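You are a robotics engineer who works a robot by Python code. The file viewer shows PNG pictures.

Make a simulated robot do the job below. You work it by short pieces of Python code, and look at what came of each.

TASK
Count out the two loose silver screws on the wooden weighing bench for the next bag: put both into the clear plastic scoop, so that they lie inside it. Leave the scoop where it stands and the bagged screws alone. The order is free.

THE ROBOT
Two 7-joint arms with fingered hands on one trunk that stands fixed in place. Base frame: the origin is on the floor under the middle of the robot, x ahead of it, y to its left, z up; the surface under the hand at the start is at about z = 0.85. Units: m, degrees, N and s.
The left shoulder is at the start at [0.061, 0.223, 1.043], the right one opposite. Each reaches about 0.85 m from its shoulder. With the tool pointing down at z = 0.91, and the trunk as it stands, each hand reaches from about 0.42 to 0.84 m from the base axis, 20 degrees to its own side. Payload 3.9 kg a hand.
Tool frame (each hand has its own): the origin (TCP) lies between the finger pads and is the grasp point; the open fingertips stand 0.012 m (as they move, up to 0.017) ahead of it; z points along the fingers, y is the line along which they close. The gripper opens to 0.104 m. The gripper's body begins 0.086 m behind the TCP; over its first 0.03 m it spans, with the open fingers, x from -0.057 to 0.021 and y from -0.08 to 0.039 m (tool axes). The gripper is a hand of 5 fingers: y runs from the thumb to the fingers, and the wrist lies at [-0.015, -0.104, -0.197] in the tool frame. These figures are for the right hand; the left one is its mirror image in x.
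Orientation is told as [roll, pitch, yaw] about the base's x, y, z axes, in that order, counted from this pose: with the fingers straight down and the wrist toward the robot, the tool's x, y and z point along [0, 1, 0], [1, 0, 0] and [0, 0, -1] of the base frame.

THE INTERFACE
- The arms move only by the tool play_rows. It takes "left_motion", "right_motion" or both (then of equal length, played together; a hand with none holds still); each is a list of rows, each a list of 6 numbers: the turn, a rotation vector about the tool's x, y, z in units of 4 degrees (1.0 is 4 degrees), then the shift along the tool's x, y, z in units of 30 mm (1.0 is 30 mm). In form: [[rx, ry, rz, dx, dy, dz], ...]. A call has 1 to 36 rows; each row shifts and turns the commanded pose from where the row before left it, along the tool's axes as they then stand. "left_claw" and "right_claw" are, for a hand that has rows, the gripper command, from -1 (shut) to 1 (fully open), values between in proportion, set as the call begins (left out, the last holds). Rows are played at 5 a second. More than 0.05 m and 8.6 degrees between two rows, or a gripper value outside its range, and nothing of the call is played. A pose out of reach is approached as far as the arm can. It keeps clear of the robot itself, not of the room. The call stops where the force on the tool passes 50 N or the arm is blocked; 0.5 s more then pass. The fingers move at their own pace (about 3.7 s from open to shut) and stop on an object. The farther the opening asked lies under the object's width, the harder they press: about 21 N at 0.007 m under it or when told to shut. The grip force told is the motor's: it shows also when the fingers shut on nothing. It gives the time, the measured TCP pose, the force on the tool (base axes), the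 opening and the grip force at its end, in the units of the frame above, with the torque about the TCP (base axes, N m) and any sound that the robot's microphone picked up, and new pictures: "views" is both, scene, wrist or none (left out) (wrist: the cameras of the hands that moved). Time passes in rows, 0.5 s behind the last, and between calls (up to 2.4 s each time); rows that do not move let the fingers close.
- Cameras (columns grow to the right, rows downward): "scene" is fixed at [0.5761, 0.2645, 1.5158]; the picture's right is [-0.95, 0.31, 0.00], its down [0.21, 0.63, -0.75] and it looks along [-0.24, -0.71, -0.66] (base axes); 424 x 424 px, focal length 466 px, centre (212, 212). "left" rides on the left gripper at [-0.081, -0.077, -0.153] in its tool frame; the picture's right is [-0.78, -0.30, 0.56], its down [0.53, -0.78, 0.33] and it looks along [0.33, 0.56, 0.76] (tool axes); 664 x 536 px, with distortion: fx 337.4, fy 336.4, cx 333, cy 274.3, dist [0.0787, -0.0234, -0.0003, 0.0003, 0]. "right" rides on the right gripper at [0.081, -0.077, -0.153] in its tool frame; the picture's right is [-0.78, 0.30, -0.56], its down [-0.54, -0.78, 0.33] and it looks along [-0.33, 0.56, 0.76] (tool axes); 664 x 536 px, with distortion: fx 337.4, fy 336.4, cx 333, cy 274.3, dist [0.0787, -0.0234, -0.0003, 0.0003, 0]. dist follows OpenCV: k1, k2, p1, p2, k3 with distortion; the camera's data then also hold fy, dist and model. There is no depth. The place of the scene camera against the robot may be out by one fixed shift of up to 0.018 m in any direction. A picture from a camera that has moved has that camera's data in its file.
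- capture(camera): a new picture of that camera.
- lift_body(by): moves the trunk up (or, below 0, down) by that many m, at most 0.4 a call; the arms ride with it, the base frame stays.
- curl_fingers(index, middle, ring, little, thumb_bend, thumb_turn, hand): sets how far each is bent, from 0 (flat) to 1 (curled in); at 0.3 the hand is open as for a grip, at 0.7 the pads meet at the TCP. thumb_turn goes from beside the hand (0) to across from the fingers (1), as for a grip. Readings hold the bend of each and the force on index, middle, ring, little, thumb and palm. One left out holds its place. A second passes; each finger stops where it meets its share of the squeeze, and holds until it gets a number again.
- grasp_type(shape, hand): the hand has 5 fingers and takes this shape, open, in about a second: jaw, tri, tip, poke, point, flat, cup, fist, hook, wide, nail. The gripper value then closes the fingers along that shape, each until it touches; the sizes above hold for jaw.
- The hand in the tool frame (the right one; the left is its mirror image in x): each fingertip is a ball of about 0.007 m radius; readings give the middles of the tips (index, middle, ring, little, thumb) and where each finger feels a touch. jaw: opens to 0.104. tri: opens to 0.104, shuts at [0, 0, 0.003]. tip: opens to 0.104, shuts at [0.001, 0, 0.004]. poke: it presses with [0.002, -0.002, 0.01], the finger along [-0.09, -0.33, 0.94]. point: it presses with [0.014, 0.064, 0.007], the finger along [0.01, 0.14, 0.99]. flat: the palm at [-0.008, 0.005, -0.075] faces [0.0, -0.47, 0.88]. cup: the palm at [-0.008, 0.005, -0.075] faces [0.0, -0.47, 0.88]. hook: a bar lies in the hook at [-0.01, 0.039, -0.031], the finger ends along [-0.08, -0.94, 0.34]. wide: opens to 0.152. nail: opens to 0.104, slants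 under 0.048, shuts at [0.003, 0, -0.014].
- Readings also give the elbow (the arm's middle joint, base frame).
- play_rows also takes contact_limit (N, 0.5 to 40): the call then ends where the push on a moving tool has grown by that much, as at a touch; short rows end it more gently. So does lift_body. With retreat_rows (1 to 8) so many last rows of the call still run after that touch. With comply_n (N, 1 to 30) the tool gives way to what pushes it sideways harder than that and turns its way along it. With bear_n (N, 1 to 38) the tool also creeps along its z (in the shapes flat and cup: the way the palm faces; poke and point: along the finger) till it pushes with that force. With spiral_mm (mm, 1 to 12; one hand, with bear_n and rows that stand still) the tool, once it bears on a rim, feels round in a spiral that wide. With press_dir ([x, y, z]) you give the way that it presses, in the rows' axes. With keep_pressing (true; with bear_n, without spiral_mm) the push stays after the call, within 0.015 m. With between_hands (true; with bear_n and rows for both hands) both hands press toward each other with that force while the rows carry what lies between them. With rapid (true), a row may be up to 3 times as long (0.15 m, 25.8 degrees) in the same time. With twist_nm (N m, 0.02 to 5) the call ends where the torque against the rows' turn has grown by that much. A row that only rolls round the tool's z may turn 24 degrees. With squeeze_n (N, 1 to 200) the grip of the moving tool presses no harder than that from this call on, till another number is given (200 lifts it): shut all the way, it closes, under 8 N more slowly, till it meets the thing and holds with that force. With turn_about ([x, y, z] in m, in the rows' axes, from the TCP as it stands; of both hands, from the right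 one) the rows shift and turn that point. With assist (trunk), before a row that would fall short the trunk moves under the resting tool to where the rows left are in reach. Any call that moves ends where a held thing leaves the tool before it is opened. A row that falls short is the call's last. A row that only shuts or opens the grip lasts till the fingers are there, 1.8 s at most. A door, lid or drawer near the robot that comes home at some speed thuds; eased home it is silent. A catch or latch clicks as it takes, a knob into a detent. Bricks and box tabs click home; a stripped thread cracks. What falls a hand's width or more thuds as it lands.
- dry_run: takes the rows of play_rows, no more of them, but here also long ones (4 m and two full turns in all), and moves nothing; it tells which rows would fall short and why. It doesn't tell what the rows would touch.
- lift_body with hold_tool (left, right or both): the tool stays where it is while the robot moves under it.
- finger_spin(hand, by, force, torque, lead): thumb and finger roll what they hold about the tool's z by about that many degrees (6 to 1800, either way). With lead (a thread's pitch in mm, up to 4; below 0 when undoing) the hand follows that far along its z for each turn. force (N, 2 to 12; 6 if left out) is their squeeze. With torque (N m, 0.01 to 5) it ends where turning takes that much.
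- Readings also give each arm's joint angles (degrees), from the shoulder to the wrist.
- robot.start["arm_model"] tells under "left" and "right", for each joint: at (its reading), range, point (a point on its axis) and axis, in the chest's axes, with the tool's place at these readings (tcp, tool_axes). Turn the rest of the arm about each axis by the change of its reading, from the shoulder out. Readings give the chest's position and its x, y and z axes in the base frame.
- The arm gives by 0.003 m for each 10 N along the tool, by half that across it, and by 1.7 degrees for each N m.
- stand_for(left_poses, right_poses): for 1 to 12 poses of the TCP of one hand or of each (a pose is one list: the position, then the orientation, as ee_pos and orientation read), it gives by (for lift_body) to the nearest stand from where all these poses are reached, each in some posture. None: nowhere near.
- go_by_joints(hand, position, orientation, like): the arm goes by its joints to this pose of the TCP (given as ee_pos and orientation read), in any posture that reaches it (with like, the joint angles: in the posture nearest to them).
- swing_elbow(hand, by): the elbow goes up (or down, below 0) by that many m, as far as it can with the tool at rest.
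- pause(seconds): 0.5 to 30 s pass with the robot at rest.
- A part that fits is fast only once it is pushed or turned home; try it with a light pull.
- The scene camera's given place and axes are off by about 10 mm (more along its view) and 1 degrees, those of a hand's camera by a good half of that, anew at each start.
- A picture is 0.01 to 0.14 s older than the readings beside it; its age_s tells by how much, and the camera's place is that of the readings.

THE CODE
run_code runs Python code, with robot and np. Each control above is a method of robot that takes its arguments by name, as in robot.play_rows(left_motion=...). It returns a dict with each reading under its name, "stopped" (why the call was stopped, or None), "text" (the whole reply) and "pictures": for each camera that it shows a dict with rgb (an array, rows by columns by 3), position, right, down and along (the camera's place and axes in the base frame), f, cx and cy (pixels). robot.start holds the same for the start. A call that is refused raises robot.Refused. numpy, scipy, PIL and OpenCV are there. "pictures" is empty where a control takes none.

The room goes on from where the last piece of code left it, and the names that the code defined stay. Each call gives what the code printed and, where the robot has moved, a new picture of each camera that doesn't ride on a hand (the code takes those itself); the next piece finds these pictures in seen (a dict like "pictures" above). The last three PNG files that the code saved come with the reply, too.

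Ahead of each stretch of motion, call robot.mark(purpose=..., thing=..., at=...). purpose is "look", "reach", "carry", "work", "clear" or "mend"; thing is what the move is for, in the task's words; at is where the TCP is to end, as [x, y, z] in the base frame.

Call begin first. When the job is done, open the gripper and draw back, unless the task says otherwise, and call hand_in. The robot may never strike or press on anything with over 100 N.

Request:
begin()

```text
The code runs in /workdir/runs/start0.
time: 0.0
left_ee_pos: [0.4309, -0.0701, 1.1225]
left_orientation: [0.1, 0.2, 0.2]
left_ft_force: [-0.7, 0.9, 0.3]
left_moment: [-0.03, 0.03, -0.04]
left_grip_width: 0.1039
left_grasp_force: 0.1
left_shape: jaw
left_bend: [0.3, 0.3, 0.3, 0.3, 0.3, 0.97]
left_finger forces: [0.0, 0.0, 0.0, 0.0, 0.0, 0.1]
left_fingertips: [[-0.0062, 0.0583, 0.0035], [0.0113, 0.0594, 0.0033], [0.0284, 0.06, 0.0006], [0.0431, 0.0572, -0.0184], [-0.0006, -0.0587, 0.0014]]
left_joint angles: [124.7, 2.3, -63.7, 90.4, 76.4, -115.2, 82.3]
left_elbow: [0.3543, 0.2171, 1.1875]
right_ee_pos: [0.3919, -0.4599, 1.1472]
right_orientation: [0.1, 0.2, 0.0]
right_ft_force: [0.5, 0.1, -0.3]
right_moment: [0.01, 0.01, 0.0]
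right_grip_width: 0.1038
right_grasp_force: 0.2
right_shape: jaw
right_bend: [0.3, 0.3, 0.3, 0.3, 0.3, 0.97]
right_finger forces: [0.0, 0.0, 0.0, 0.0, 0.0, 0.0]
right_fingertips: [[0.006, 0.0579, 0.003], [-0.0107, 0.059, 0.0039], [-0.028, 0.0591, 0.0], [-0.0422, 0.0561, -0.0191], [-0.0003, -0.0591, 0.0016]]
right_joint angles: [23.8, 110.4, 25.5, 95.7, 108.6, -88.9, 14.0]
right_elbow: [0.0508, -0.5277, 1.1648]
trunk travel left (down, up): [-0.168, 0.223]
chest position: [0.0227, -0.0028, 1.0494]
chest axes: [[0.9841, 0.0004, -0.1778], [0.0, 1.0, 0.0024], [0.1778, -0.0023, 0.9841]]
at 0 s; pictures: scene
```

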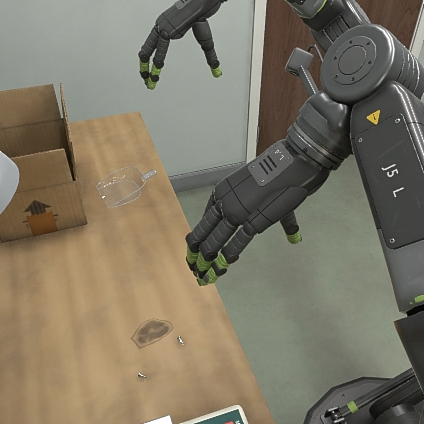

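```python
from PIL import Image
import cv2
print(robot.start.keys())
print(robot.start['arm_model'])
P={}
for c in ['scene','left','right']:
    r=robot.capture(camera=c)
    p=r['pictures'][c]; P[c]=p
    print(c,{k:v for k,v in p.items() if k!='rgb'})
    im=Image.fromarray(p['rgb'])
    if c=='scene': im=im.resize((1272,1272),Image.LANCZOS)
    else: im=im.resize((1328,1072),Image.LANCZOS)
    im.save(c+'.png')
```

```text
dict_keys(['stopped', 'text', 'time', 'left_ee_pos', 'left_orientation', 'left_ft_force', 'left_moment', 'left_grip_width', 'left_grasp_force', 'left_shape', 'left_bend', 'left_finger forces', 'left_fingertips', 'left_joint angles', 'left_elbow', 'right_ee_pos', 'right_orientation', 'right_ft_force', 'right_moment', 'right_grip_width', 'right_grasp_force', 'right_shape', 'right_bend', 'right_finger forces', 'right_fingertips', 'right_joint angles', 'right_elbow', 'trunk travel left (down, up)', 'chest position', 'chest axes', 'pictures', 'arm_model'])
{'left': {'at': [124.7, 2.29, -63.74, 90.39, 76.43, -115.19, 82.26], 'range': [[-66.0, 170.0], [-23.0, 147.0], [-147.0, 147.0], [2.0, 144.0], [-164.0, 164.0], [-115.0, 115.0], [-172.0, 172.0]], 'point': [[0.0389, 0.156, 0.0001], [0.0389, 0.2255, 0.0], [0.1196, 0.2296, 0.0559], [0.3034, 0.221, 0.1943], [0.2976, 0.1351, 0.2427], [0.2506, -0.049, 0.3213], [0.2909, -0.0491, 0.2839]], 'axis': [[-0.0004, -1.0, 0.0023], [-0.5702, 0.0022, 0.8215], [-0.8209, -0.0409, -0.5696], [0.5256, -0.4441, -0.7256], [0.2288, 0.8953, -0.3822], [-0.6732, -0.1381, -0.7265], [-0.7337, 0.0022, 0.6794]], 'slides': [False, False, False, False, False, False, False], 'tcp': [0.3883, -0.0646, 0.1457], 'tool_axes': [[-0.0008, 1.0, -0.004], [0.9842, 0.0015, 0.1771], [0.1771, -0.0038, -0.9842]]}, 'right': {'at': [23.81, 110.37, 25.52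, 95.69, 108.56, -88.93, 13.97], 'range': [[-66.0, 170.0], [-23.0, 147.0], [-147.0, 147.0], [2.0, 144.0], [-164.0, 164.0], [-115.0, 115.0], [-172.0, 172.0]], 'point': [[0.0388, -0.1511, 0.0008], [0.0387, -0.2206, 0.001], [0.0249, -0.3126, 0.0325], [0.0057, -0.5244, 0.1207], [0.0693, -0.5192, 0.1961], [0.2076, -0.4691, 0.3398], [0.248, -0.4693, 0.3025]], 'axis': [[-0.0004, -1.0, 0.0023], [-0.9145, -0.0006, -0.4047], [-0.1412, -0.9367, 0.3204], [-0.7362, 0.3158, 0.5985], [0.6726, 0.2435, 0.6988], [0.1633, -0.9699, 0.1808], [0.7342, -0.0029, -0.6789]], 'slides': [False, False, False, False, False, False, False], 'tcp': [0.3454, -0.4548, 0.1642], 'tool_axes': [[0.0006, 1.0, -0.0037], [0.9841, 0.0001, 0.1777], [0.1777, -0.0037, -0.9841]]}}
scene {'position': array([0.5761, 0.2645, 1.5158]), 'right': array([-0.9496,  0.3133,  0.    ]), 'down': array([ 0.2067,  0.6266, -0.7514]), 'along': array([-0.2354, -0.7136, -0.6598]), 'f': 466.0, 'cx': 212.0, 'cy': 212.0, 'age_s': 0.098}
left {'position': array([ 0.3541, -0.1517,  1.2743]), 'right': array([-0.2951, -0.7763, -0.557 ]), 'down': array([-0.7789,  0.5331, -0.3302]), 'along': array([ 0.5534,  0.3364, -0.762 ]), 'f': 337.4, 'cx': 333.0, 'cy': 274.3, 'fy': 336.4, 'dist': array([ 0.0787, -0.0234, -0.0003,  0.0003,  0.    ]), 'model': 'radial', 'age_s': 0.09}
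right {'position': array([ 0.3157, -0.3803,  1.3008]), 'right': array([ 0.2967, -0.7769,  0.5554]), 'down': array([-0.7781, -0.5338, -0.3311]), 'along': array([ 0.5536, -0.334 , -0.7629]), 'f': 337.4, 'cx': 333.0, 'cy': 274.3, 'fy': 336.4, 'dist': array([ 0.0787, -0.0234, -0.0003,  0.0003,  0.    ]), 'model': 'radial', 'age_s': 0.101}
at 0 s; pictures: scene.png, left.png, right.png
```

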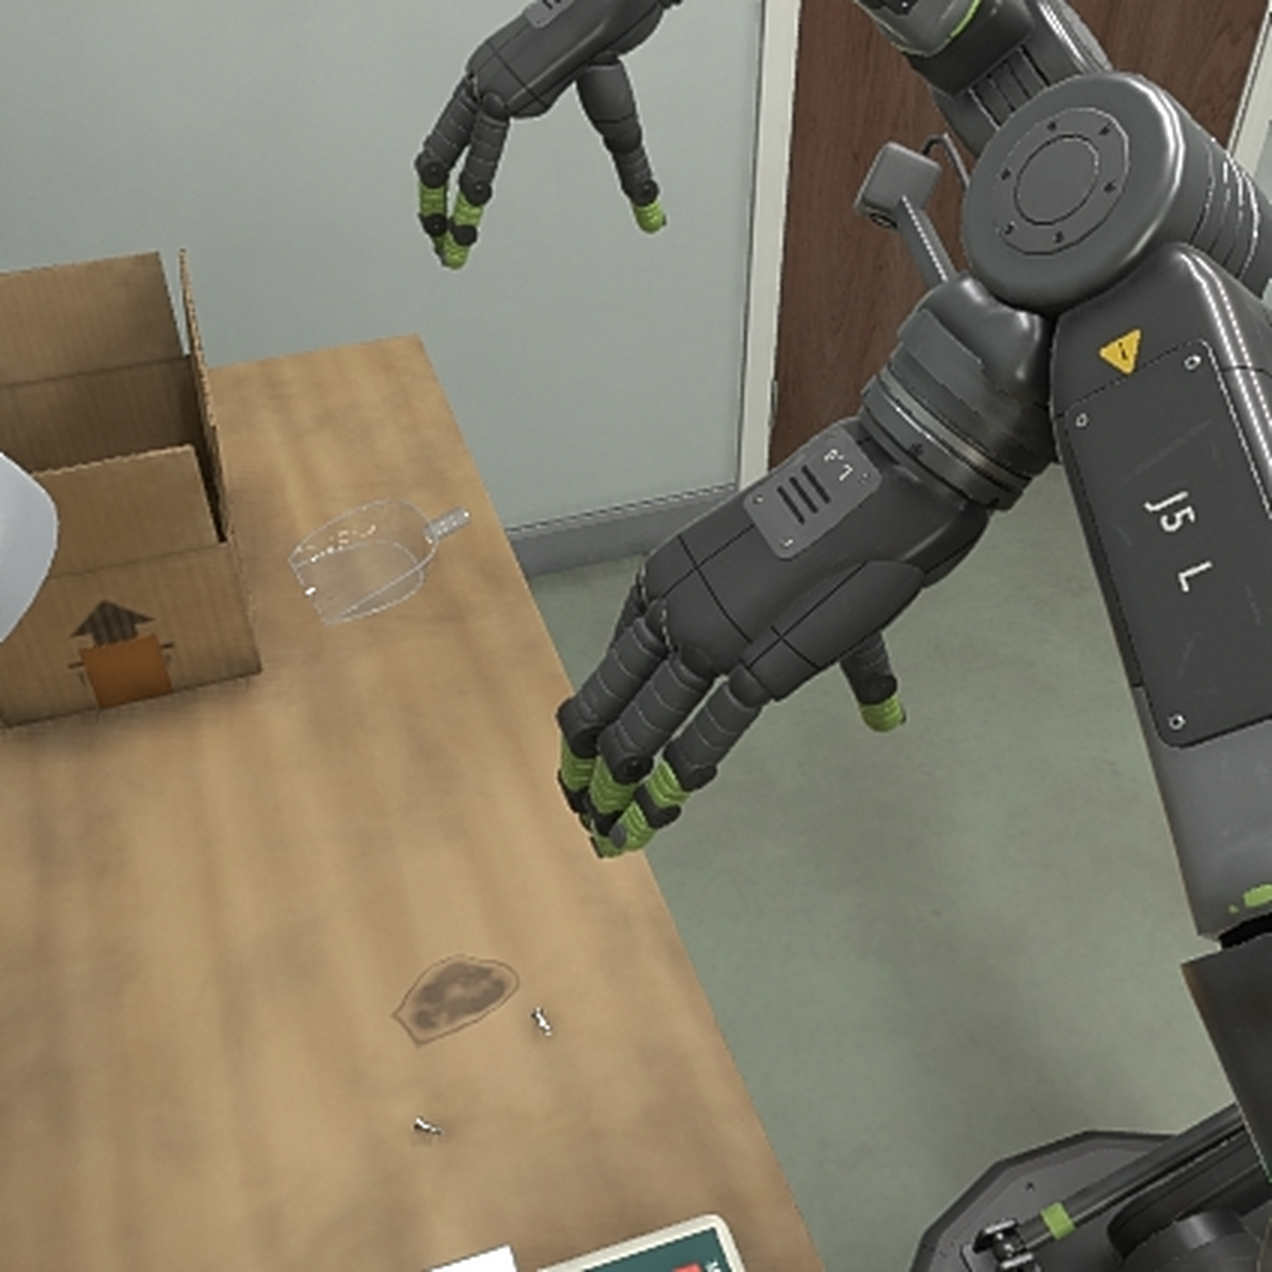

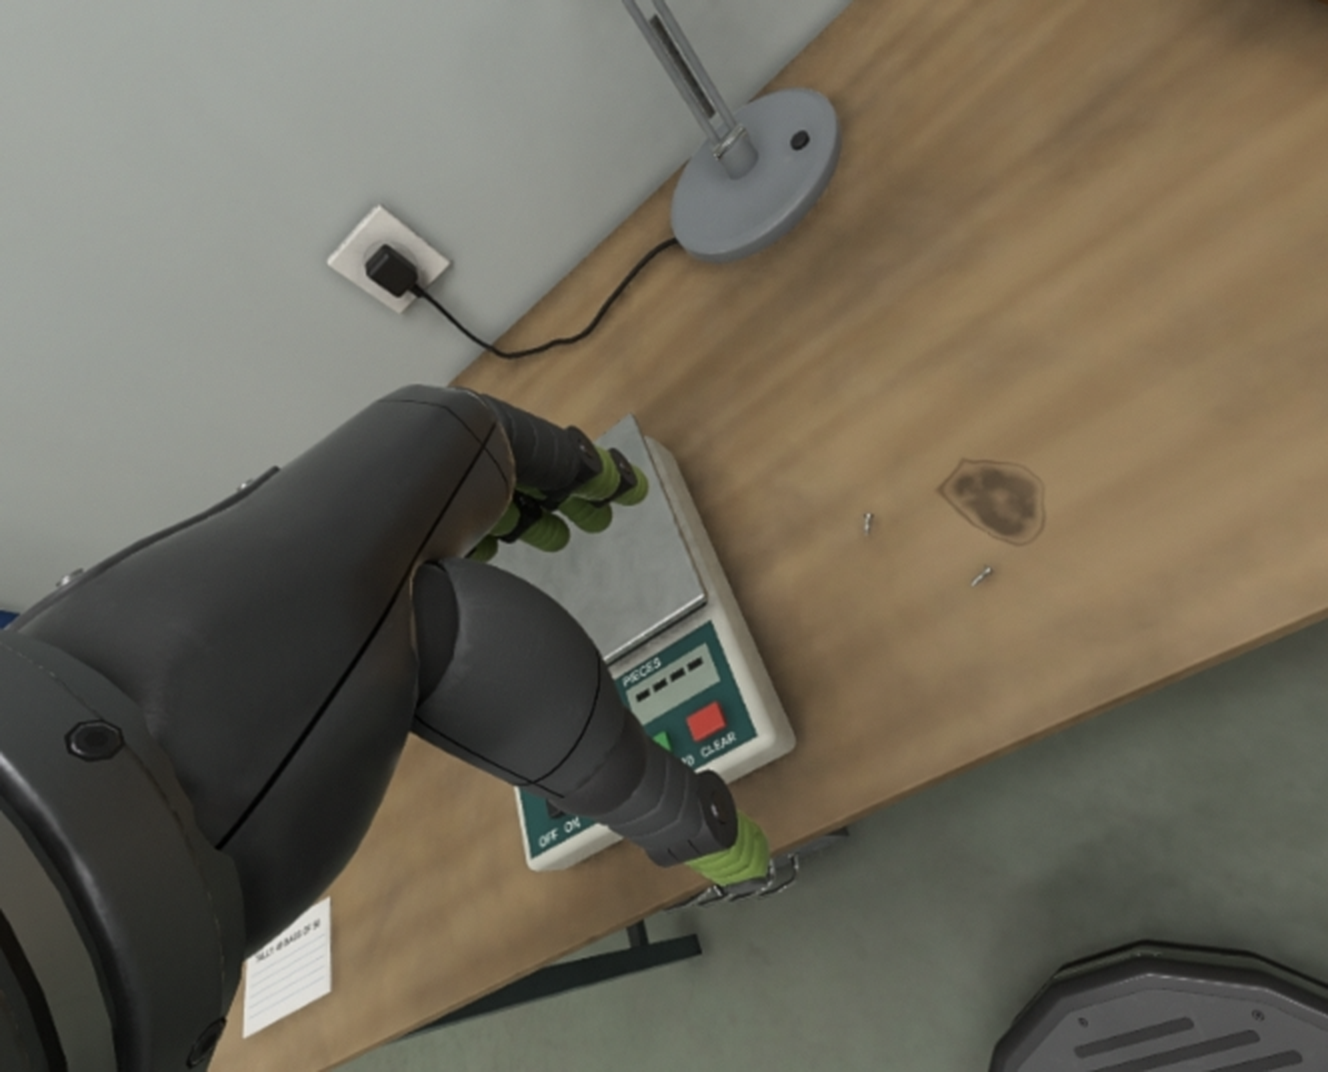

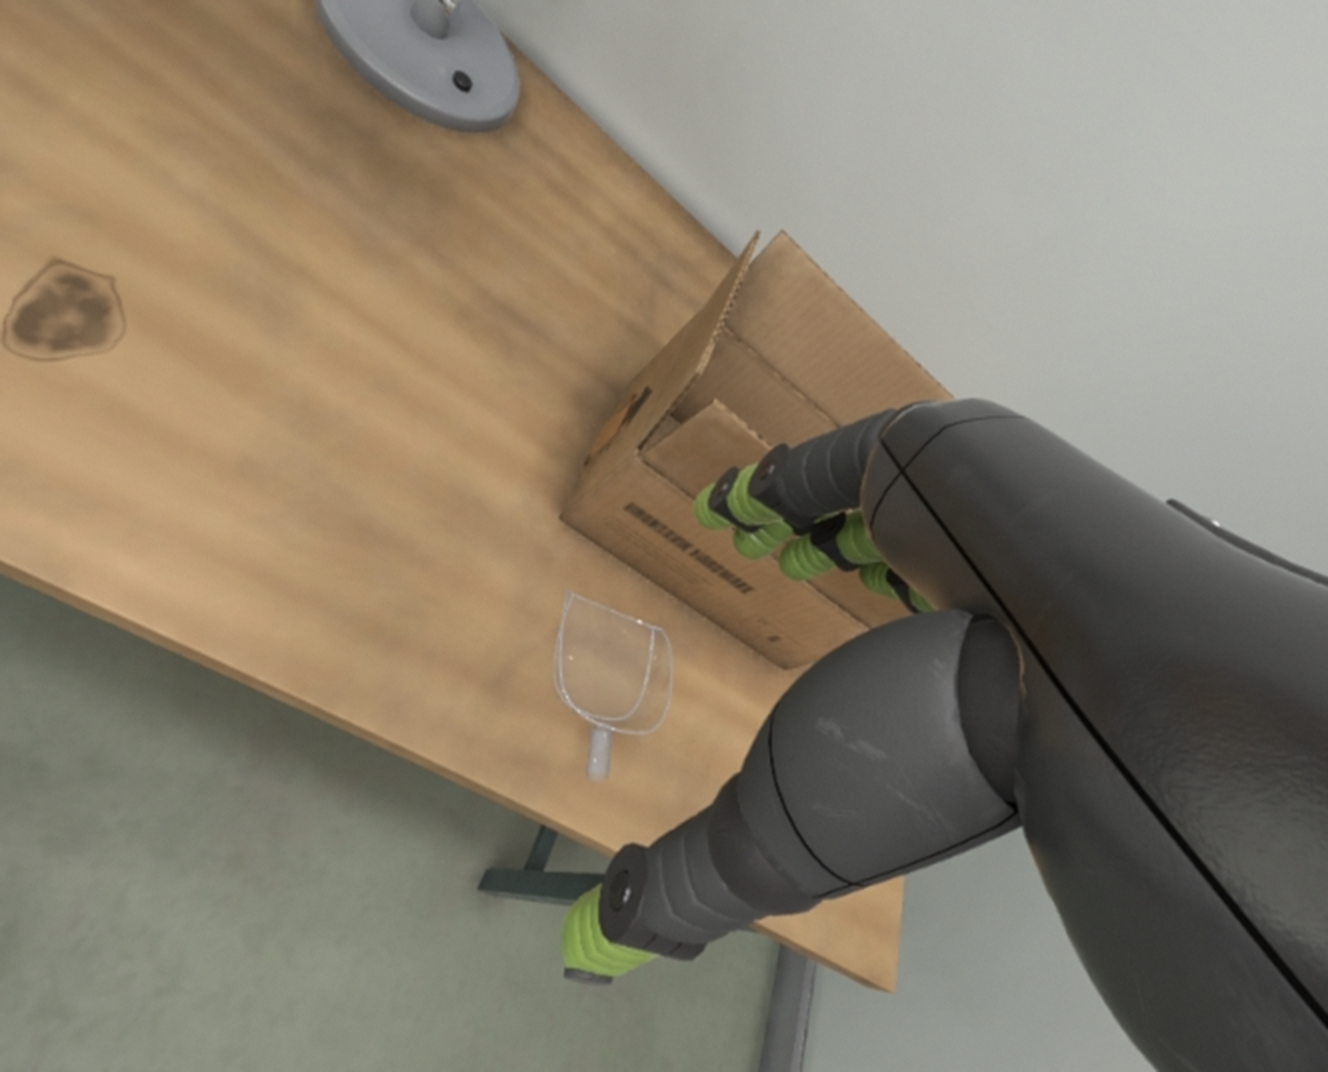

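```python
from scipy.spatial.transform import Rotation as Rot
def ray(p,u,v):
    if 'dist' in p:
        K=np.array([[p['f'],0,p['cx']],[0,p['fy'],p['cy']],[0,0,1]])
        x,y=cv2.undistortPoints(np.array([[[u,v]]],float),K,np.array(p['dist']))[0,0]
    else:
        x,y=(u-p['cx'])/p['f'],(v-p['cy'])/p['f']
    d=x*np.array(p['right'])+y*np.array(p['down'])+np.array(p['along'])
    return np.array(p['position']),d/np.linalg.norm(d)
def onz(p,u,v,z=0.85):
    o,d=ray(p,u,v); return o+d*(z-o[2])/d[2]
def proj(p,X):
    X=np.array(X,float)-p['position']
    c=np.array([X@p['right'],X@p['down'],X@p['along']])
    if 'dist' in p:
        K=np.array([[p['f'],0,p['cx']],[0,p['fy'],p['cy']],[0,0,1]])
        return cv2.projectPoints(c[None],np.zeros(3),np.zeros(3),K,np.array(p['dist']))[0][0,0]
    return np.array([p['cx']+p['f']*c[0]/c[2],p['cy']+p['f']*c[1]/c[2]])
def tri(obs):
    A=np.zeros((3,3));b=np.zeros(3);rs=[]
    for p,u,v in obs:
        o,d=ray(p,u,v);M=np.eye(3)-np.outer(d,d);A+=M;b+=M@o;rs.append((o,M))
    X=np.linalg.solve(A,b)
    return X,[round(float(np.linalg.norm(M@(X-o))),4) for o,M in rs]
def crop(p,u,v,r,name=None,size=800):
    im=Image.fromarray(p['rgb']).crop((u-r,v-r,u+r,v+r)).resize((size,size),Image.BICUBIC)
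    if name: im.save(name)
    return im
np.set_printoptions(precision=4,suppress=True)
S,L,R=P['scene'],P['left'],P['right']
print('A',tri([(S,541/3,1021/3),(L,982/2,575/2)]),onz(S,541/3,1021/3),onz(L,982/2,575/2))
print('B',tri([(S,427/3,1127/3),(L,868/2,523/2)]),onz(S,427/3,1127/3),onz(L,868/2,523/2))
print('stain tip',tri([(S,392/3,1016/3),(L,962/2,460/2),(R,113/2,277/2)]))
print('stain tip2',tri([(S,418/3,1045/3),(L,938/2,490/2),(R,56/2,259/2)]))
print('box corner',tri([(S,260/3,671/3),(R,561/2,517/2)]))
print('scoop lip L',tri([(S,328/3,624/3),(R,569/2,593/2)]))
print('scoop lip R',tri([(S,290/3,560/3),(R,655/2,627/2)]))
print('handle',tri([(S,468/3,514/3),(R,598/2,778/2)]))
print('handle0',tri([(S,430/3,532/3),(R,602/2,727/2)]))
print('bench corner',tri([(S,418/3,336/3),(R,895/2,988/2)]))
print('lamp btn',tri([(L,800/2,139/2),(R,461/2,80/2)]))
im=Image.new('RGB',(1200,1200))
im.paste(crop(S,180,340,15,size=600),(0,0));im.paste(crop(S,142,376,15,size=600),(600,0))
im.paste(crop(L,491,288,15,size=600),(0,600));im.paste(crop(L,434,262,15,size=600),(600,600))
im.save('a.png')
im=Image.new('RGB',(1600,800))
im.paste(crop(S,126,187,40),(0,0));im.paste(crop(R,305,342,60),(800,0));im.save('b.png')
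```

```text
A (array([ 0.4965, -0.1491,  0.884 ]), [0.0048, 0.0048]) [ 0.4886 -0.1675  0.85  ] [ 0.5134 -0.152   0.85  ]
B (array([ 0.5648, -0.1122,  0.8777]), [0.0043, 0.0043]) [ 0.5611 -0.125   0.85  ] [ 0.5837 -0.112   0.85  ]
stain tip (array([ 0.5692, -0.1828,  0.8701]), [0.0032, 0.0065, 0.0044])
stain tip2 (array([ 0.5597, -0.1613,  0.8703]), [0.0034, 0.0066, 0.0043])
box corner (array([ 0.5989, -0.4787,  0.8694]), [0.0016, 0.0016])
scoop lip L (array([ 0.5467, -0.5099,  0.8714]), [0.0026, 0.0026])
scoop lip R (array([ 0.5612, -0.5853,  0.8743]), [0.0044, 0.0044])
handle (array([ 0.4302, -0.5702,  0.8989]), [0.0019, 0.0019])
handle0 (array([ 0.4611, -0.5616,  0.8957]), [0.0017, 0.0017])
bench corner (array([ 0.4047, -0.8868,  0.8726]), [0.0036, 0.0036])
lamp btn (array([ 0.9145, -0.2276,  0.8776]), [0.0019, 0.0019])
at 0 s; pictures: a.png, b.png
```

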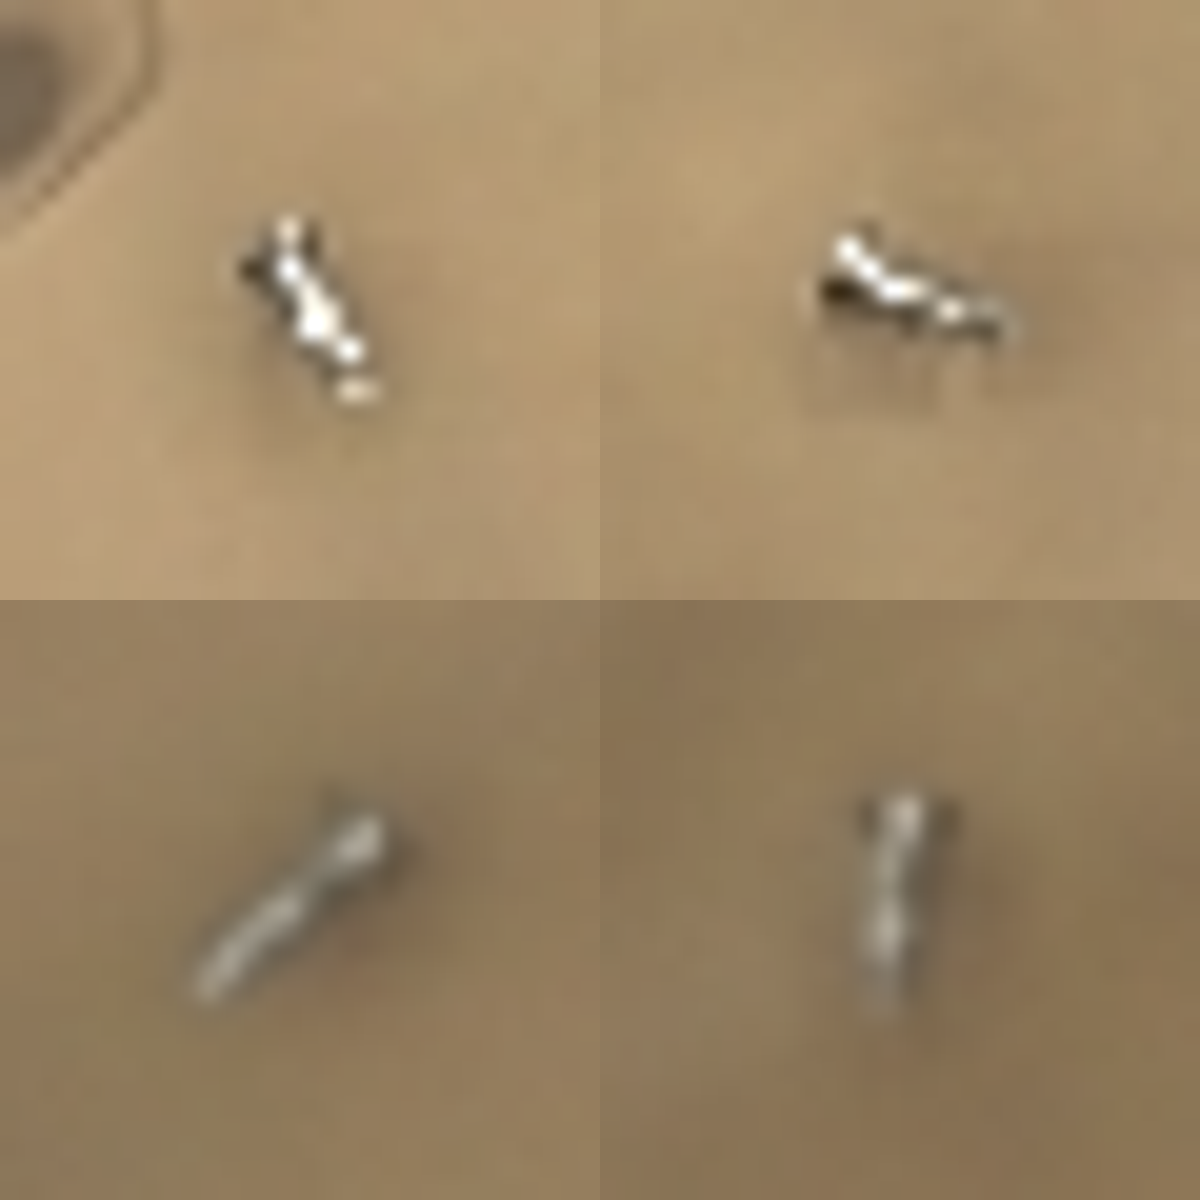

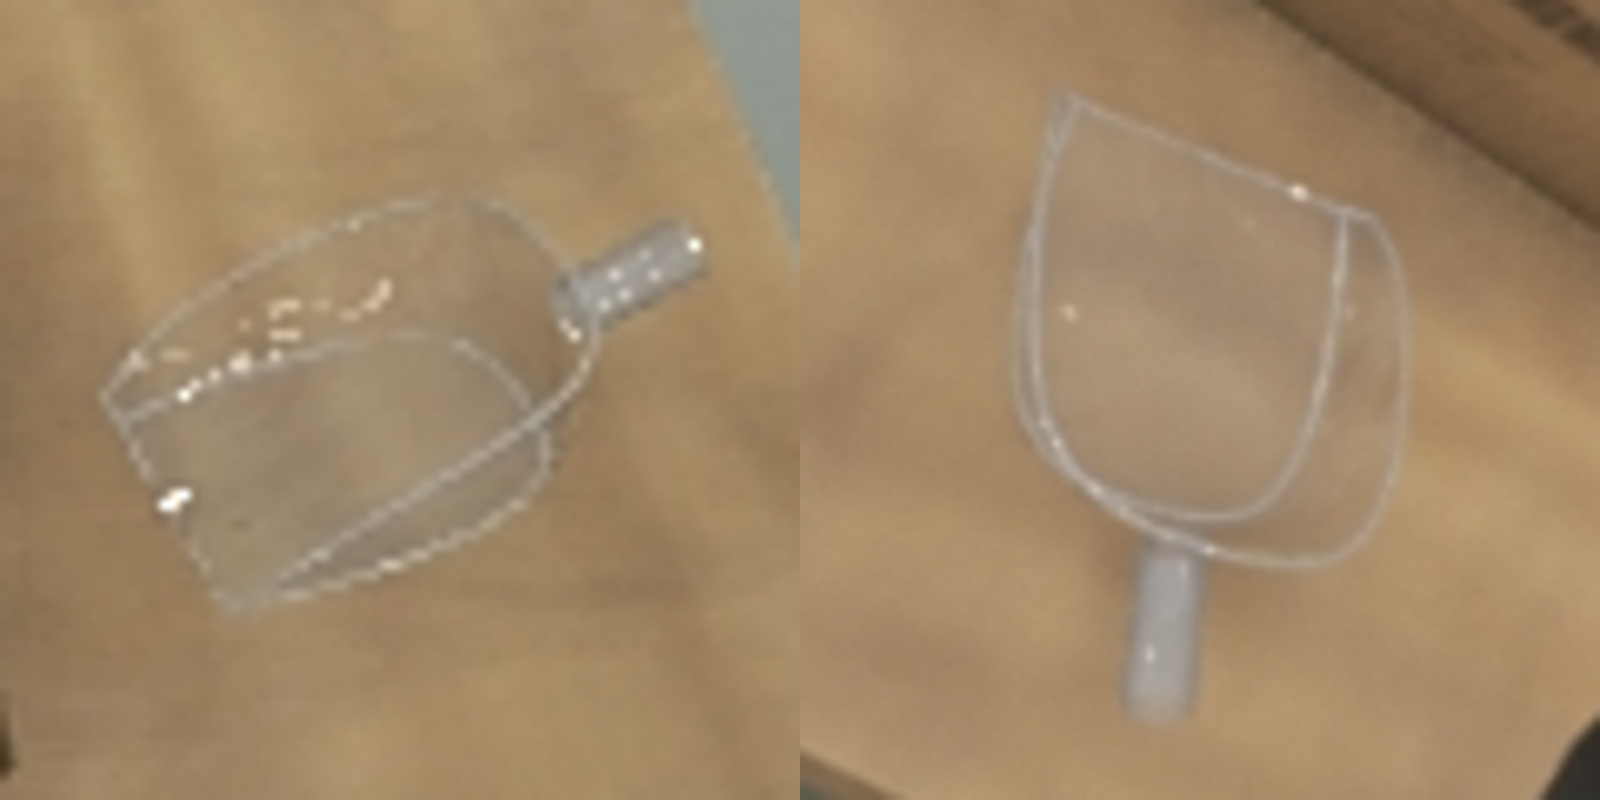

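```python
for z in (0.85,0.865):
    print('z',z)
    for n,p,h,t in [('A L',L,(494.5,284),(485.5,292.5)),('B L',L,(434,256.5),(432.6,267)),('A S',S,(178.3,336.5),(182.5,344.5)),('B S',S,(138,373.5),(147,376.8))]:
        H=onz(p,*h,z+0.003);T=onz(p,*t,z+0.002);d=T-H
        print(n,H,T,np.linalg.norm(d),np.degrees(np.arctan2(d[1],d[0])))
print('stain LR',tri([(L,962/2,460/2),(R,113/2,277/2)]),tri([(L,938/2,490/2),(R,56/2,259/2)]))
print('box top corner',tri([(S,228/3,541/3),(R,638/2,453/2)]))
print('box flap',tri([(S,192/3,447/3),(R,724/2,325/2)]),tri([(S,192/3,447/3),(R,716/2,400/2)]))
for z in (0.85,0.86,0.87):
    print(z,'edge L',onz(L,1327/2,603/2,z),onz(L,300/2,1066/2,z),'R',onz(R,0,560/2,z),onz(R,895/2,985/2,z),'S',onz(S,418/3,336/3,z),onz(S,822/3,1270/3,z))
for z in (1.0,1.1,1.2,1.25,1.3): print('lamp head edge',onz(S,57/3,520/3,z), proj(L,onz(S,57/3,520/3,z)),proj(R,onz(S,57/3,520/3,z)))
print('scale corner',onz(L,795/2,745/2,0.86),onz(L,665/2,445/2,0.87),tri([(L,706/2,596/2),(S,508/3,1247/3)]))
```

```text
z 0.85
A L [ 0.514  -0.1574  0.853 ] [ 0.5105 -0.1438  0.852 ] 0.014068108856260418 104.69547016831235
B L [ 0.5886 -0.1157  0.853 ] [ 0.5765 -0.1069  0.852 ] 0.014949937720635534 143.84782509402186
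A S [ 0.4902 -0.1736  0.853 ] [ 0.4876 -0.1575  0.852 ] 0.016389761279101123 99.3823012356163
B S [ 0.5668 -0.1289  0.853 ] [ 0.5547 -0.1197  0.852 ] 0.015200924513913385 142.6894850962073
z 0.865
A L [ 0.5083 -0.1572  0.868 ] [ 0.5049 -0.1441  0.867 ] 0.013567118173768824 104.64075776844159
B L [ 0.5802 -0.117   0.868 ] [ 0.5686 -0.1085  0.867 ] 0.014407205562431646 143.7915707138959
A S [ 0.4922 -0.1637  0.868 ] [ 0.4896 -0.148   0.867 ] 0.016006562140190275 99.40139562023602
B S [ 0.567 -0.12   0.868] [ 0.5552 -0.111   0.867 ] 0.014851075662202593 142.73148212142772
stain LR (array([ 0.5776, -0.1808,  0.8581]), [0.0043, 0.0043]) (array([ 0.5668, -0.1594,  0.8604]), [0.0046, 0.0046])
box top corner (array([ 0.5997, -0.4791,  0.9805]), [0.0013, 0.0013])
box flap (array([ 0.6105, -0.4564,  1.077 ]), [0.0089, 0.0089]) (array([ 0.6079, -0.4877,  1.0475]), [0.0006, 0.0006])
0.85 edge L [ 0.4251 -0.2639  0.85  ] [0.4337 0.518  0.85  ] R [ 0.4073 -0.245   0.85  ] [ 0.4086 -0.9087  0.85  ] S [ 0.4002 -0.9333  0.85  ] [0.3978 0.0065 0.85  ]
0.86 edge L [ 0.4234 -0.2613  0.86  ] [0.4318 0.5022 0.86  ] R [ 0.4052 -0.248   0.86  ] [ 0.4065 -0.8969  0.86  ] S [ 0.4029 -0.9153  0.86  ] [0.4004 0.0104 0.86  ]
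0.87 edge L [ 0.4217 -0.2586  0.87  ] [0.4299 0.4864 0.87  ] R [ 0.4032 -0.251   0.87  ] [ 0.4045 -0.8852  0.87  ] S [ 0.4055 -0.8973  0.87  ] [0.4031 0.0142 0.87  ]
lamp head edge [ 0.6976 -0.5085  1.    ] [ 738.0818 -177.2564] [365.1818 183.9088]
lamp head edge [ 0.674  -0.3586  1.1   ] [ 577.2756 -175.8763] [310.8027  49.0039]
lamp head edge [ 0.6505 -0.2088  1.2   ] [ 329.9609 -146.7939] [ 178.3258 -273.469 ]
lamp head edge [ 0.6387 -0.1338  1.25  ] [ 166.6065 -127.8206] [307.9151 197.118 ]
lamp head edge [ 0.6269 -0.0589  1.3   ] [ -34.0124 -102.2811] [36062.4569 93601.3639]
scale corner [ 0.4712 -0.0039  0.86  ] [ 0.7374 -0.0062  0.87  ] (array([ 0.5467, -0.0138,  0.9374]), [0.006, 0.006])
at 0 s; pictures: none, as the robot has not moved
```

```python
from scipy.interpolate import PchipInterpolator, CubicSpline
R0=np.array([[0,1,0],[1,0,0],[0,0,-1]],float).T
def Rof(o): return Rot.from_euler('xyz',o,degrees=True).as_matrix()@R0
def rows_from(poses,p,Rm):
    rows=[]
    for q,Q in poses:
        rv=Rot.from_matrix(Rm.T@Q).as_rotvec(degrees=True)/4
        d=Rm.T@(q-p)/0.03
        rows.append([float(x) for x in np.r_[rv,d]]);p,Rm=q,Q
    return rows
def path(st,wps,ori,n=None,vmax=0.035,wmax=6,hand='right'):
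    p0=np.array(st[hand+'_ee_pos']);o0=np.array(st[hand+'_orientation'])
    W=np.array([p0]+[np.array(w,float) for w in wps])
    s=np.r_[0,np.cumsum(np.linalg.norm(np.diff(W,axis=0),axis=1))]
    f=PchipInterpolator(s/s[-1],W)
    Ra,Rb=Rof(o0),Rof(ori);rv=Rot.from_matrix(Ra.T@Rb).as_rotvec()
    if n is None: n=int(np.ceil(max(s[-1]*1.5/vmax,np.degrees(np.linalg.norm(rv))*1.5/wmax,3)))
    t=np.arange(1,n+1)/n;e=3*t**2-2*t**3
    return rows_from([(f(x),Ra@Rot.from_rotvec(rv*x).as_matrix()) for x in e],p0,Ra)
def show(r,h='right'):
    print('t',r['time'],'stopped',r['stopped'])
    for k in r:
        if k.startswith(h) or k in('chest position','sound','left_ee_pos'): print(' ',k,r[k])
st=robot.start
rows=path(st,[(0.48,-0.27,0.96),(0.505,-0.15,0.90),(0.505,-0.15,0.85)],(0,0,12))
print(len(rows));print(robot.dry_run(right_motion=rows)['text'])
rows=path(st,[(0.52,-0.27,0.96),(0.575,-0.11,0.90),(0.575,-0.11,0.85)],(0,0,53))
print(len(rows));print(robot.dry_run(right_motion=rows)['text'])
print(robot.stand_for(right_poses=[[0.505,-0.15,0.85,0,0,12],[0.575,-0.11,0.85,0,0,53],[0.51,-0.555,0.86,0,0,12],[0.51,-0.555,0.93,0,0,12]]))
```

```text
21
every row is in reach
right fingertips at the last pose, as now bent (base frame): [[0.561, -0.132, 0.848], [0.565, -0.148, 0.847], [0.569, -0.165, 0.851], [0.57, -0.18, 0.87], [0.448, -0.162, 0.848]]
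23
every row is in reach
right fingertips at the last pose, as now bent (base frame): [[0.606, -0.06, 0.848], [0.62, -0.069, 0.847], [0.634, -0.079, 0.851], [0.644, -0.09, 0.87], [0.54, -0.157, 0.849]]
{'stopped': None, 'text': 'by: 0.0', 'by': 0.0, 'pictures': {}}
at 0 s; pictures: scene
```

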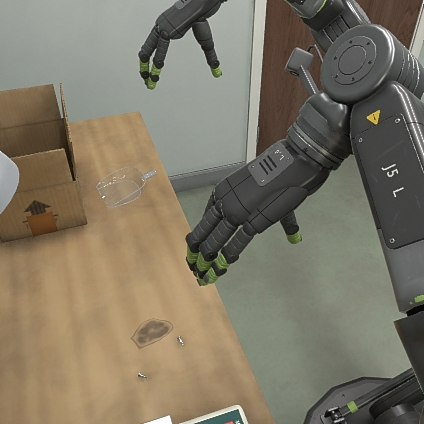

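```python
robot.mark(purpose='reach',thing='first loose silver screw',at=[0.505,-0.15,0.86])
r=robot.grasp_type(shape='nail',hand='right');show(r)
rows=path(r,[(0.468,-0.29,0.985),(0.497,-0.195,0.92)],(0,0,12))
r=robot.play_rows(right_motion=rows,right_claw=-0.64);show(r);print(r['text'])
H=[]
def snap(cams=('right',)):
    out={}
    for c in cams:
        q=robot.capture(camera=c);out[c]=q['pictures'][c]
    H.append((r,out));return out
o=snap(('right','left','scene'))
Image.fromarray(o['right']['rgb']).resize((1328,1072),Image.LANCZOS).save('right.png')
Image.fromarray(o['left']['rgb']).resize((1328,1072),Image.LANCZOS).save('left.png')
```

```text
t 0.9 stopped None
  left_ee_pos [0.4305, -0.0696, 1.1225]
  right_ee_pos [0.392, -0.4595, 1.1473]
  right_orientation [0.1, 0.2, 0.0]
  right_ft_force [0.7, -0.5, -0.1]
  right_moment [0.0, 0.01, 0.03]
  right_grip_width 0.1032
  right_grasp_force 0.1
  right_shape nail
  right_bend [0.31, 0.9, 0.92, 0.92, 0.3, 0.97]
  right_finger forces [0.0, 0.0, 0.0, 0.1, 0.1, 0.0]
  right_fingertips [[0.0011, 0.0582, 0.0032], [-0.0092, -0.0045, -0.0426], [-0.0251, -0.008, -0.0488], [-0.037, -0.0079, -0.0565], [-0.0003, -0.0591, 0.0016]]
  right_joint angles [23.8, 110.4, 25.5, 95.7, 108.6, -88.9, 14.0]
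  right_elbow [0.0508, -0.5277, 1.1648]
  chest position [0.0228, -0.0028, 1.0494]
t 5.3 stopped None
  left_ee_pos [0.431, -0.0696, 1.1224]
  right_ee_pos [0.498, -0.1947, 0.9192]
  right_orientation [0.0, -0.4, 11.8]
  right_ft_force [-0.3, 0.0, -0.8]
  right_moment [0.01, -0.03, -0.01]
  right_grip_width 0.0185
  right_grasp_force 0.1
  right_shape nail
  right_bend [0.72, 0.93, 0.95, 0.96, 0.5, 1.0]
  right_finger forces [0.0, 0.1, 0.0, 0.1, 0.0, 0.1]
  right_fingertips [[0.0028, 0.0177, -0.014], [-0.0092, -0.004, -0.0475], [-0.0254, -0.0073, -0.055], [-0.0369, -0.0088, -0.0613], [0.002, -0.0168, -0.015]]
  right_joint angles [-25.7, 135.2, 37.8, 121.6, 81.4, -43.1, 63.9]
  right_elbow [0.2141, -0.446, 1.2287]
  right joints allow a turn about the tool's z of [70.0, -140.0]
  chest position [0.0235, -0.0017, 1.0501]
time: 5.3
left_ee_pos: [0.431, -0.0696, 1.1224]
left_orientation: [0.1, 0.3, 0.2]
left_ft_force: [0.2, 0.2, 0.1]
left_moment: [0.01, 0.01, 0.01]
left_grip_width: 0.1039
left_grasp_force: 0.0
left_shape: jaw
left_bend: [0.3, 0.3, 0.3, 0.3, 0.3, 0.97]
left_finger forces: [0.0, 0.1, 0.1, 0.0, 0.0, 0.0]
left_fingertips: [[-0.0062, 0.0583, 0.0035], [0.0113, 0.0594, 0.0033], [0.0284, 0.06, 0.0006], [0.0431, 0.0572, -0.0184], [-0.0006, -0.0587, 0.0014]]
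left_joint angles: [124.8, 2.1, -63.7, 90.3, 76.5, -115.3, 82.3]
left_elbow: [0.3543, 0.2142, 1.1882]
right_ee_pos: [0.498, -0.1947, 0.9192]
right_orientation: [0.0, -0.4, 11.8]
right_ft_force: [-0.3, 0.0, -0.8]
right_moment: [0.01, -0.03, -0.01]
right_grip_width: 0.0185
right_grasp_force: 0.1
right_shape: nail
right_bend: [0.72, 0.93, 0.95, 0.96, 0.5, 1.0]
right_finger forces: [0.0, 0.1, 0.0, 0.1, 0.0, 0.1]
right_fingertips: [[0.0028, 0.0177, -0.014], [-0.0092, -0.004, -0.0475], [-0.0254, -0.0073, -0.055], [-0.0369, -0.0088, -0.0613], [0.002, -0.0168, -0.015]]
right_joint angles: [-25.7, 135.2, 37.8, 121.6, 81.4, -43.1, 63.9]
right_elbow: [0.2141, -0.446, 1.2287]
right joints allow a turn about the tool's z of: [70.0, -140.0]
trunk travel left (down, up): [-0.168, 0.223]
chest position: [0.0235, -0.0017, 1.0501]
chest axes: [[0.9839, 0.0003, -0.1785], [0.0, 1.0, 0.0015], [0.1785, -0.0014, 0.9839]]
at 5 s; pictures: scene, right.png, left.png
```

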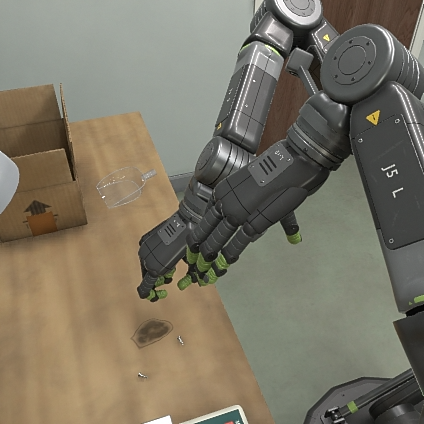

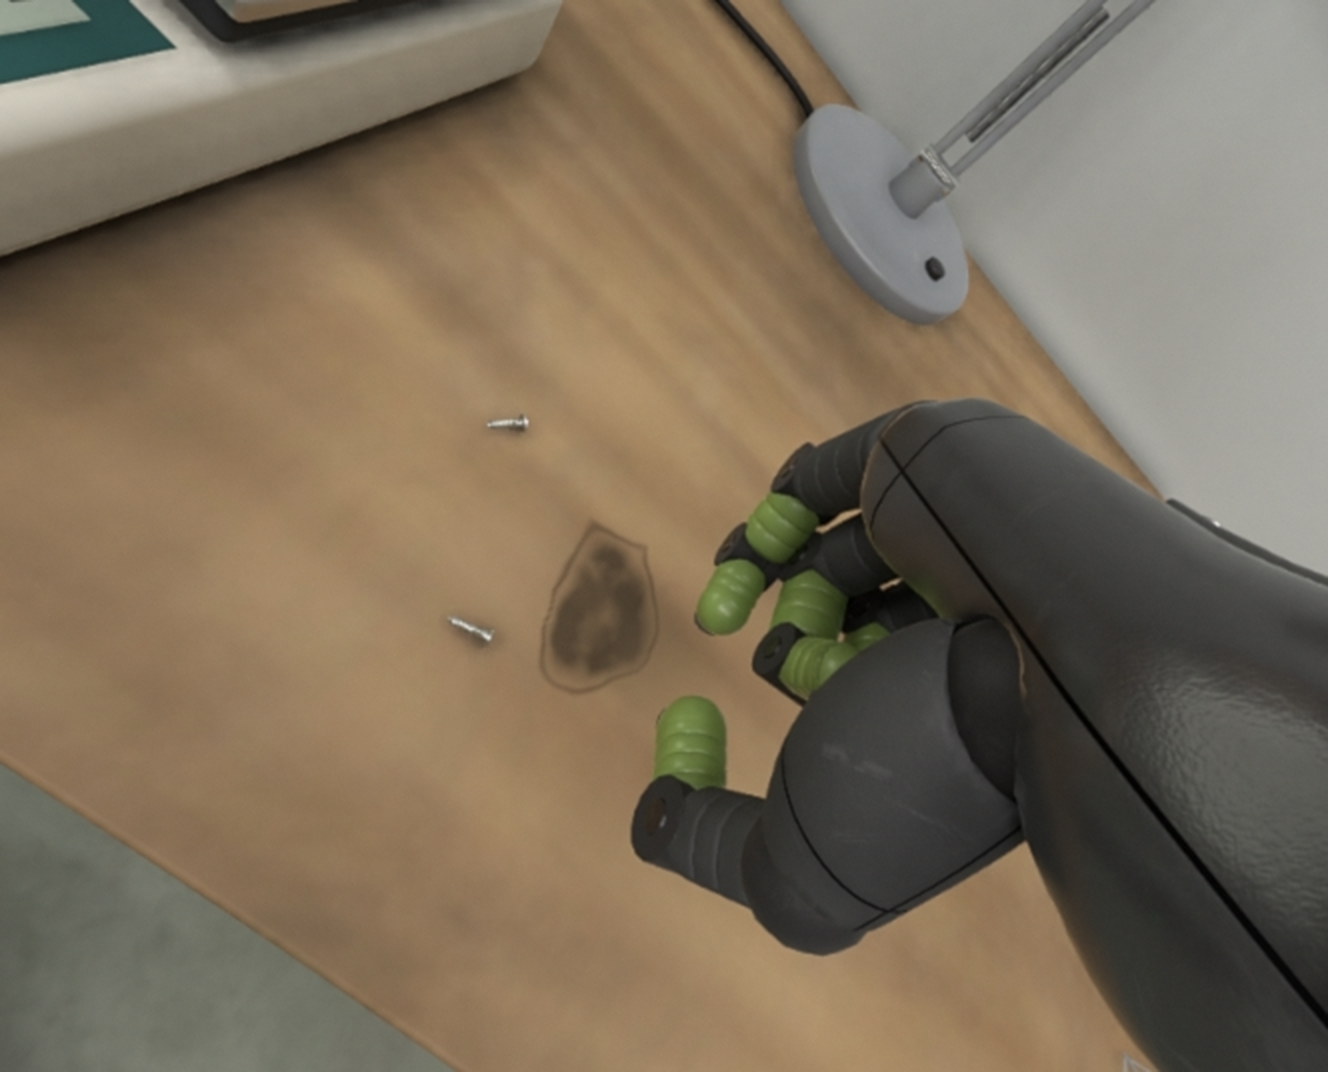

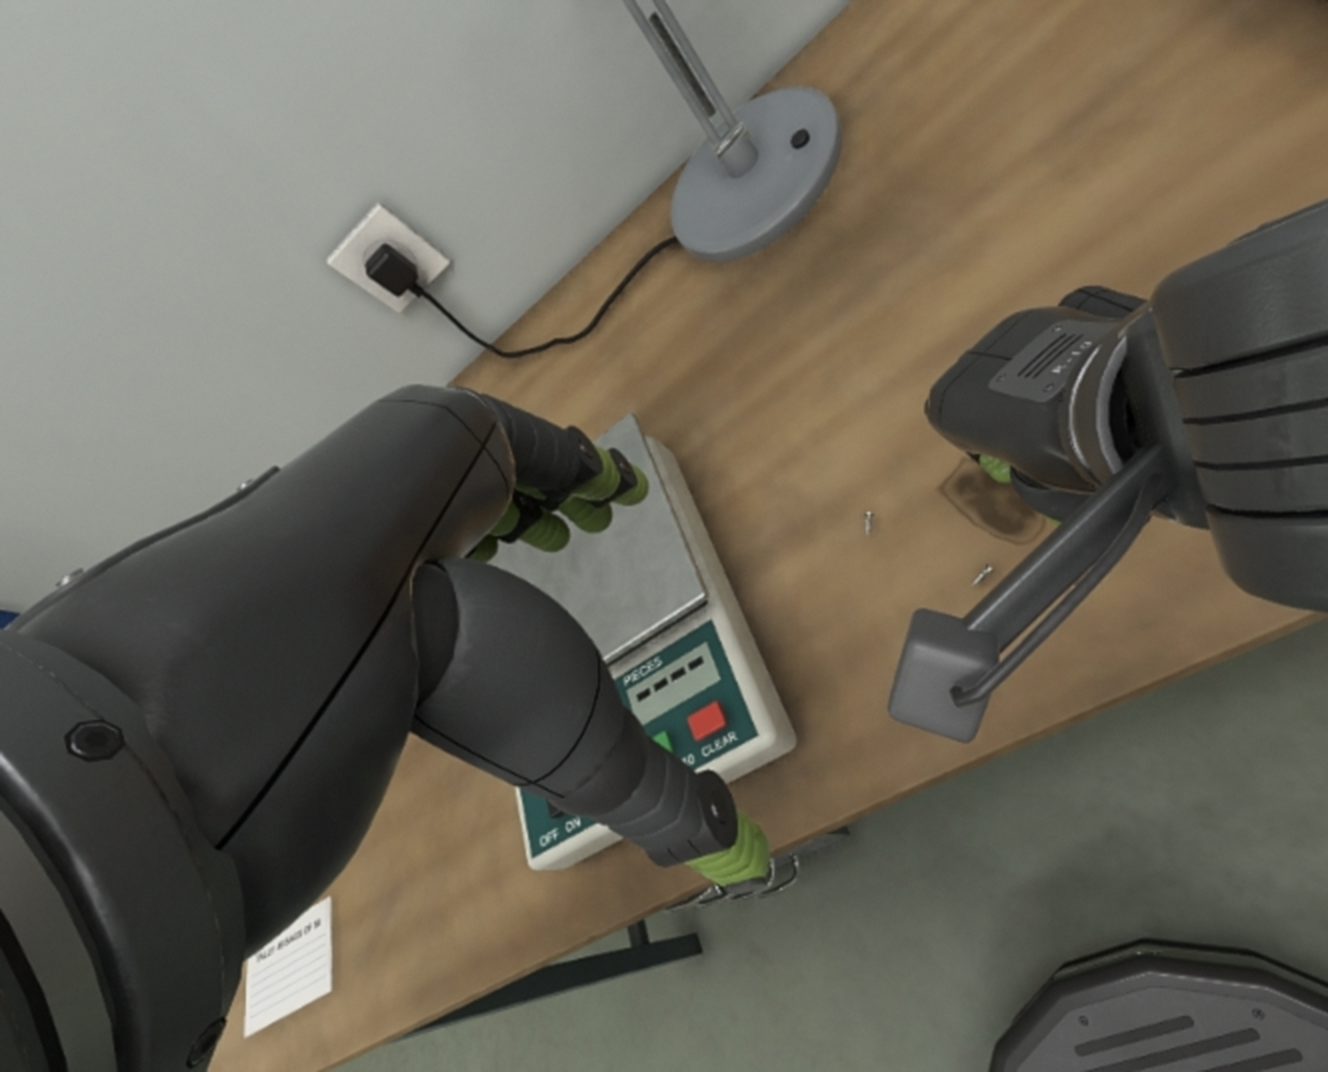

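```python
from PIL import ImageDraw
R1=o['right'];r1=r
def tips(r,h='right'):
    return [np.array(r[h+'_ee_pos'])+Rof(r[h+'_orientation'])@np.array(t) for t in r[h+'_fingertips']]
def zoom(p,u,v,rad,size=600,pts=(),balls=()):
    im=crop(p,u,v,rad,size=size);d=ImageDraw.Draw(im);k=size/(2*rad)
    for X in pts:
        a=(proj(p,X)-[u-rad,v-rad])*k;d.line([a[0]-6,a[1],a[0]+6,a[1]],fill='red');d.line([a[0],a[1]-6,a[0],a[1]+6],fill='red')
    for X in balls:
        a=(proj(p,X)-[u-rad,v-rad])*k;q=0.0075*p['f']/((X-p['position'])@p['along'])*k
        d.ellipse([a[0]-q,a[1]-q,a[0]+q,a[1]+q],outline='red')
    return im
im=Image.new('RGB',(1800,1200))
im.paste(zoom(R1,235,315,15),(0,0));im.paste(zoom(R1,254,212,15),(600,0));im.paste(zoom(R1,355,335,50,balls=tips(r1)),(1200,0))
im.paste(zoom(R1,300,300,50),(0,600));im.paste(zoom(R,35,155,30),(600,600));im.paste(zoom(L,495,250,30),(1200,600));im.save('a.png')
print(tri([(R1,646/2,547/2),(R,113/2,277/2)]),tri([(R1,593/2,521/2),(R,56/2,259/2)]),tri([(R1,934/2,268/2),(R,461/2,80/2)]))
```

```text
(array([ 0.5704, -0.1832,  0.8618]), [0.0001, 0.0001]) (array([ 0.5618, -0.1602,  0.8607]), [0.0004, 0.0004]) (array([ 0.9068, -0.2293,  0.8806]), [0.0001, 0.0001])
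at 5 s; pictures: a.png
```

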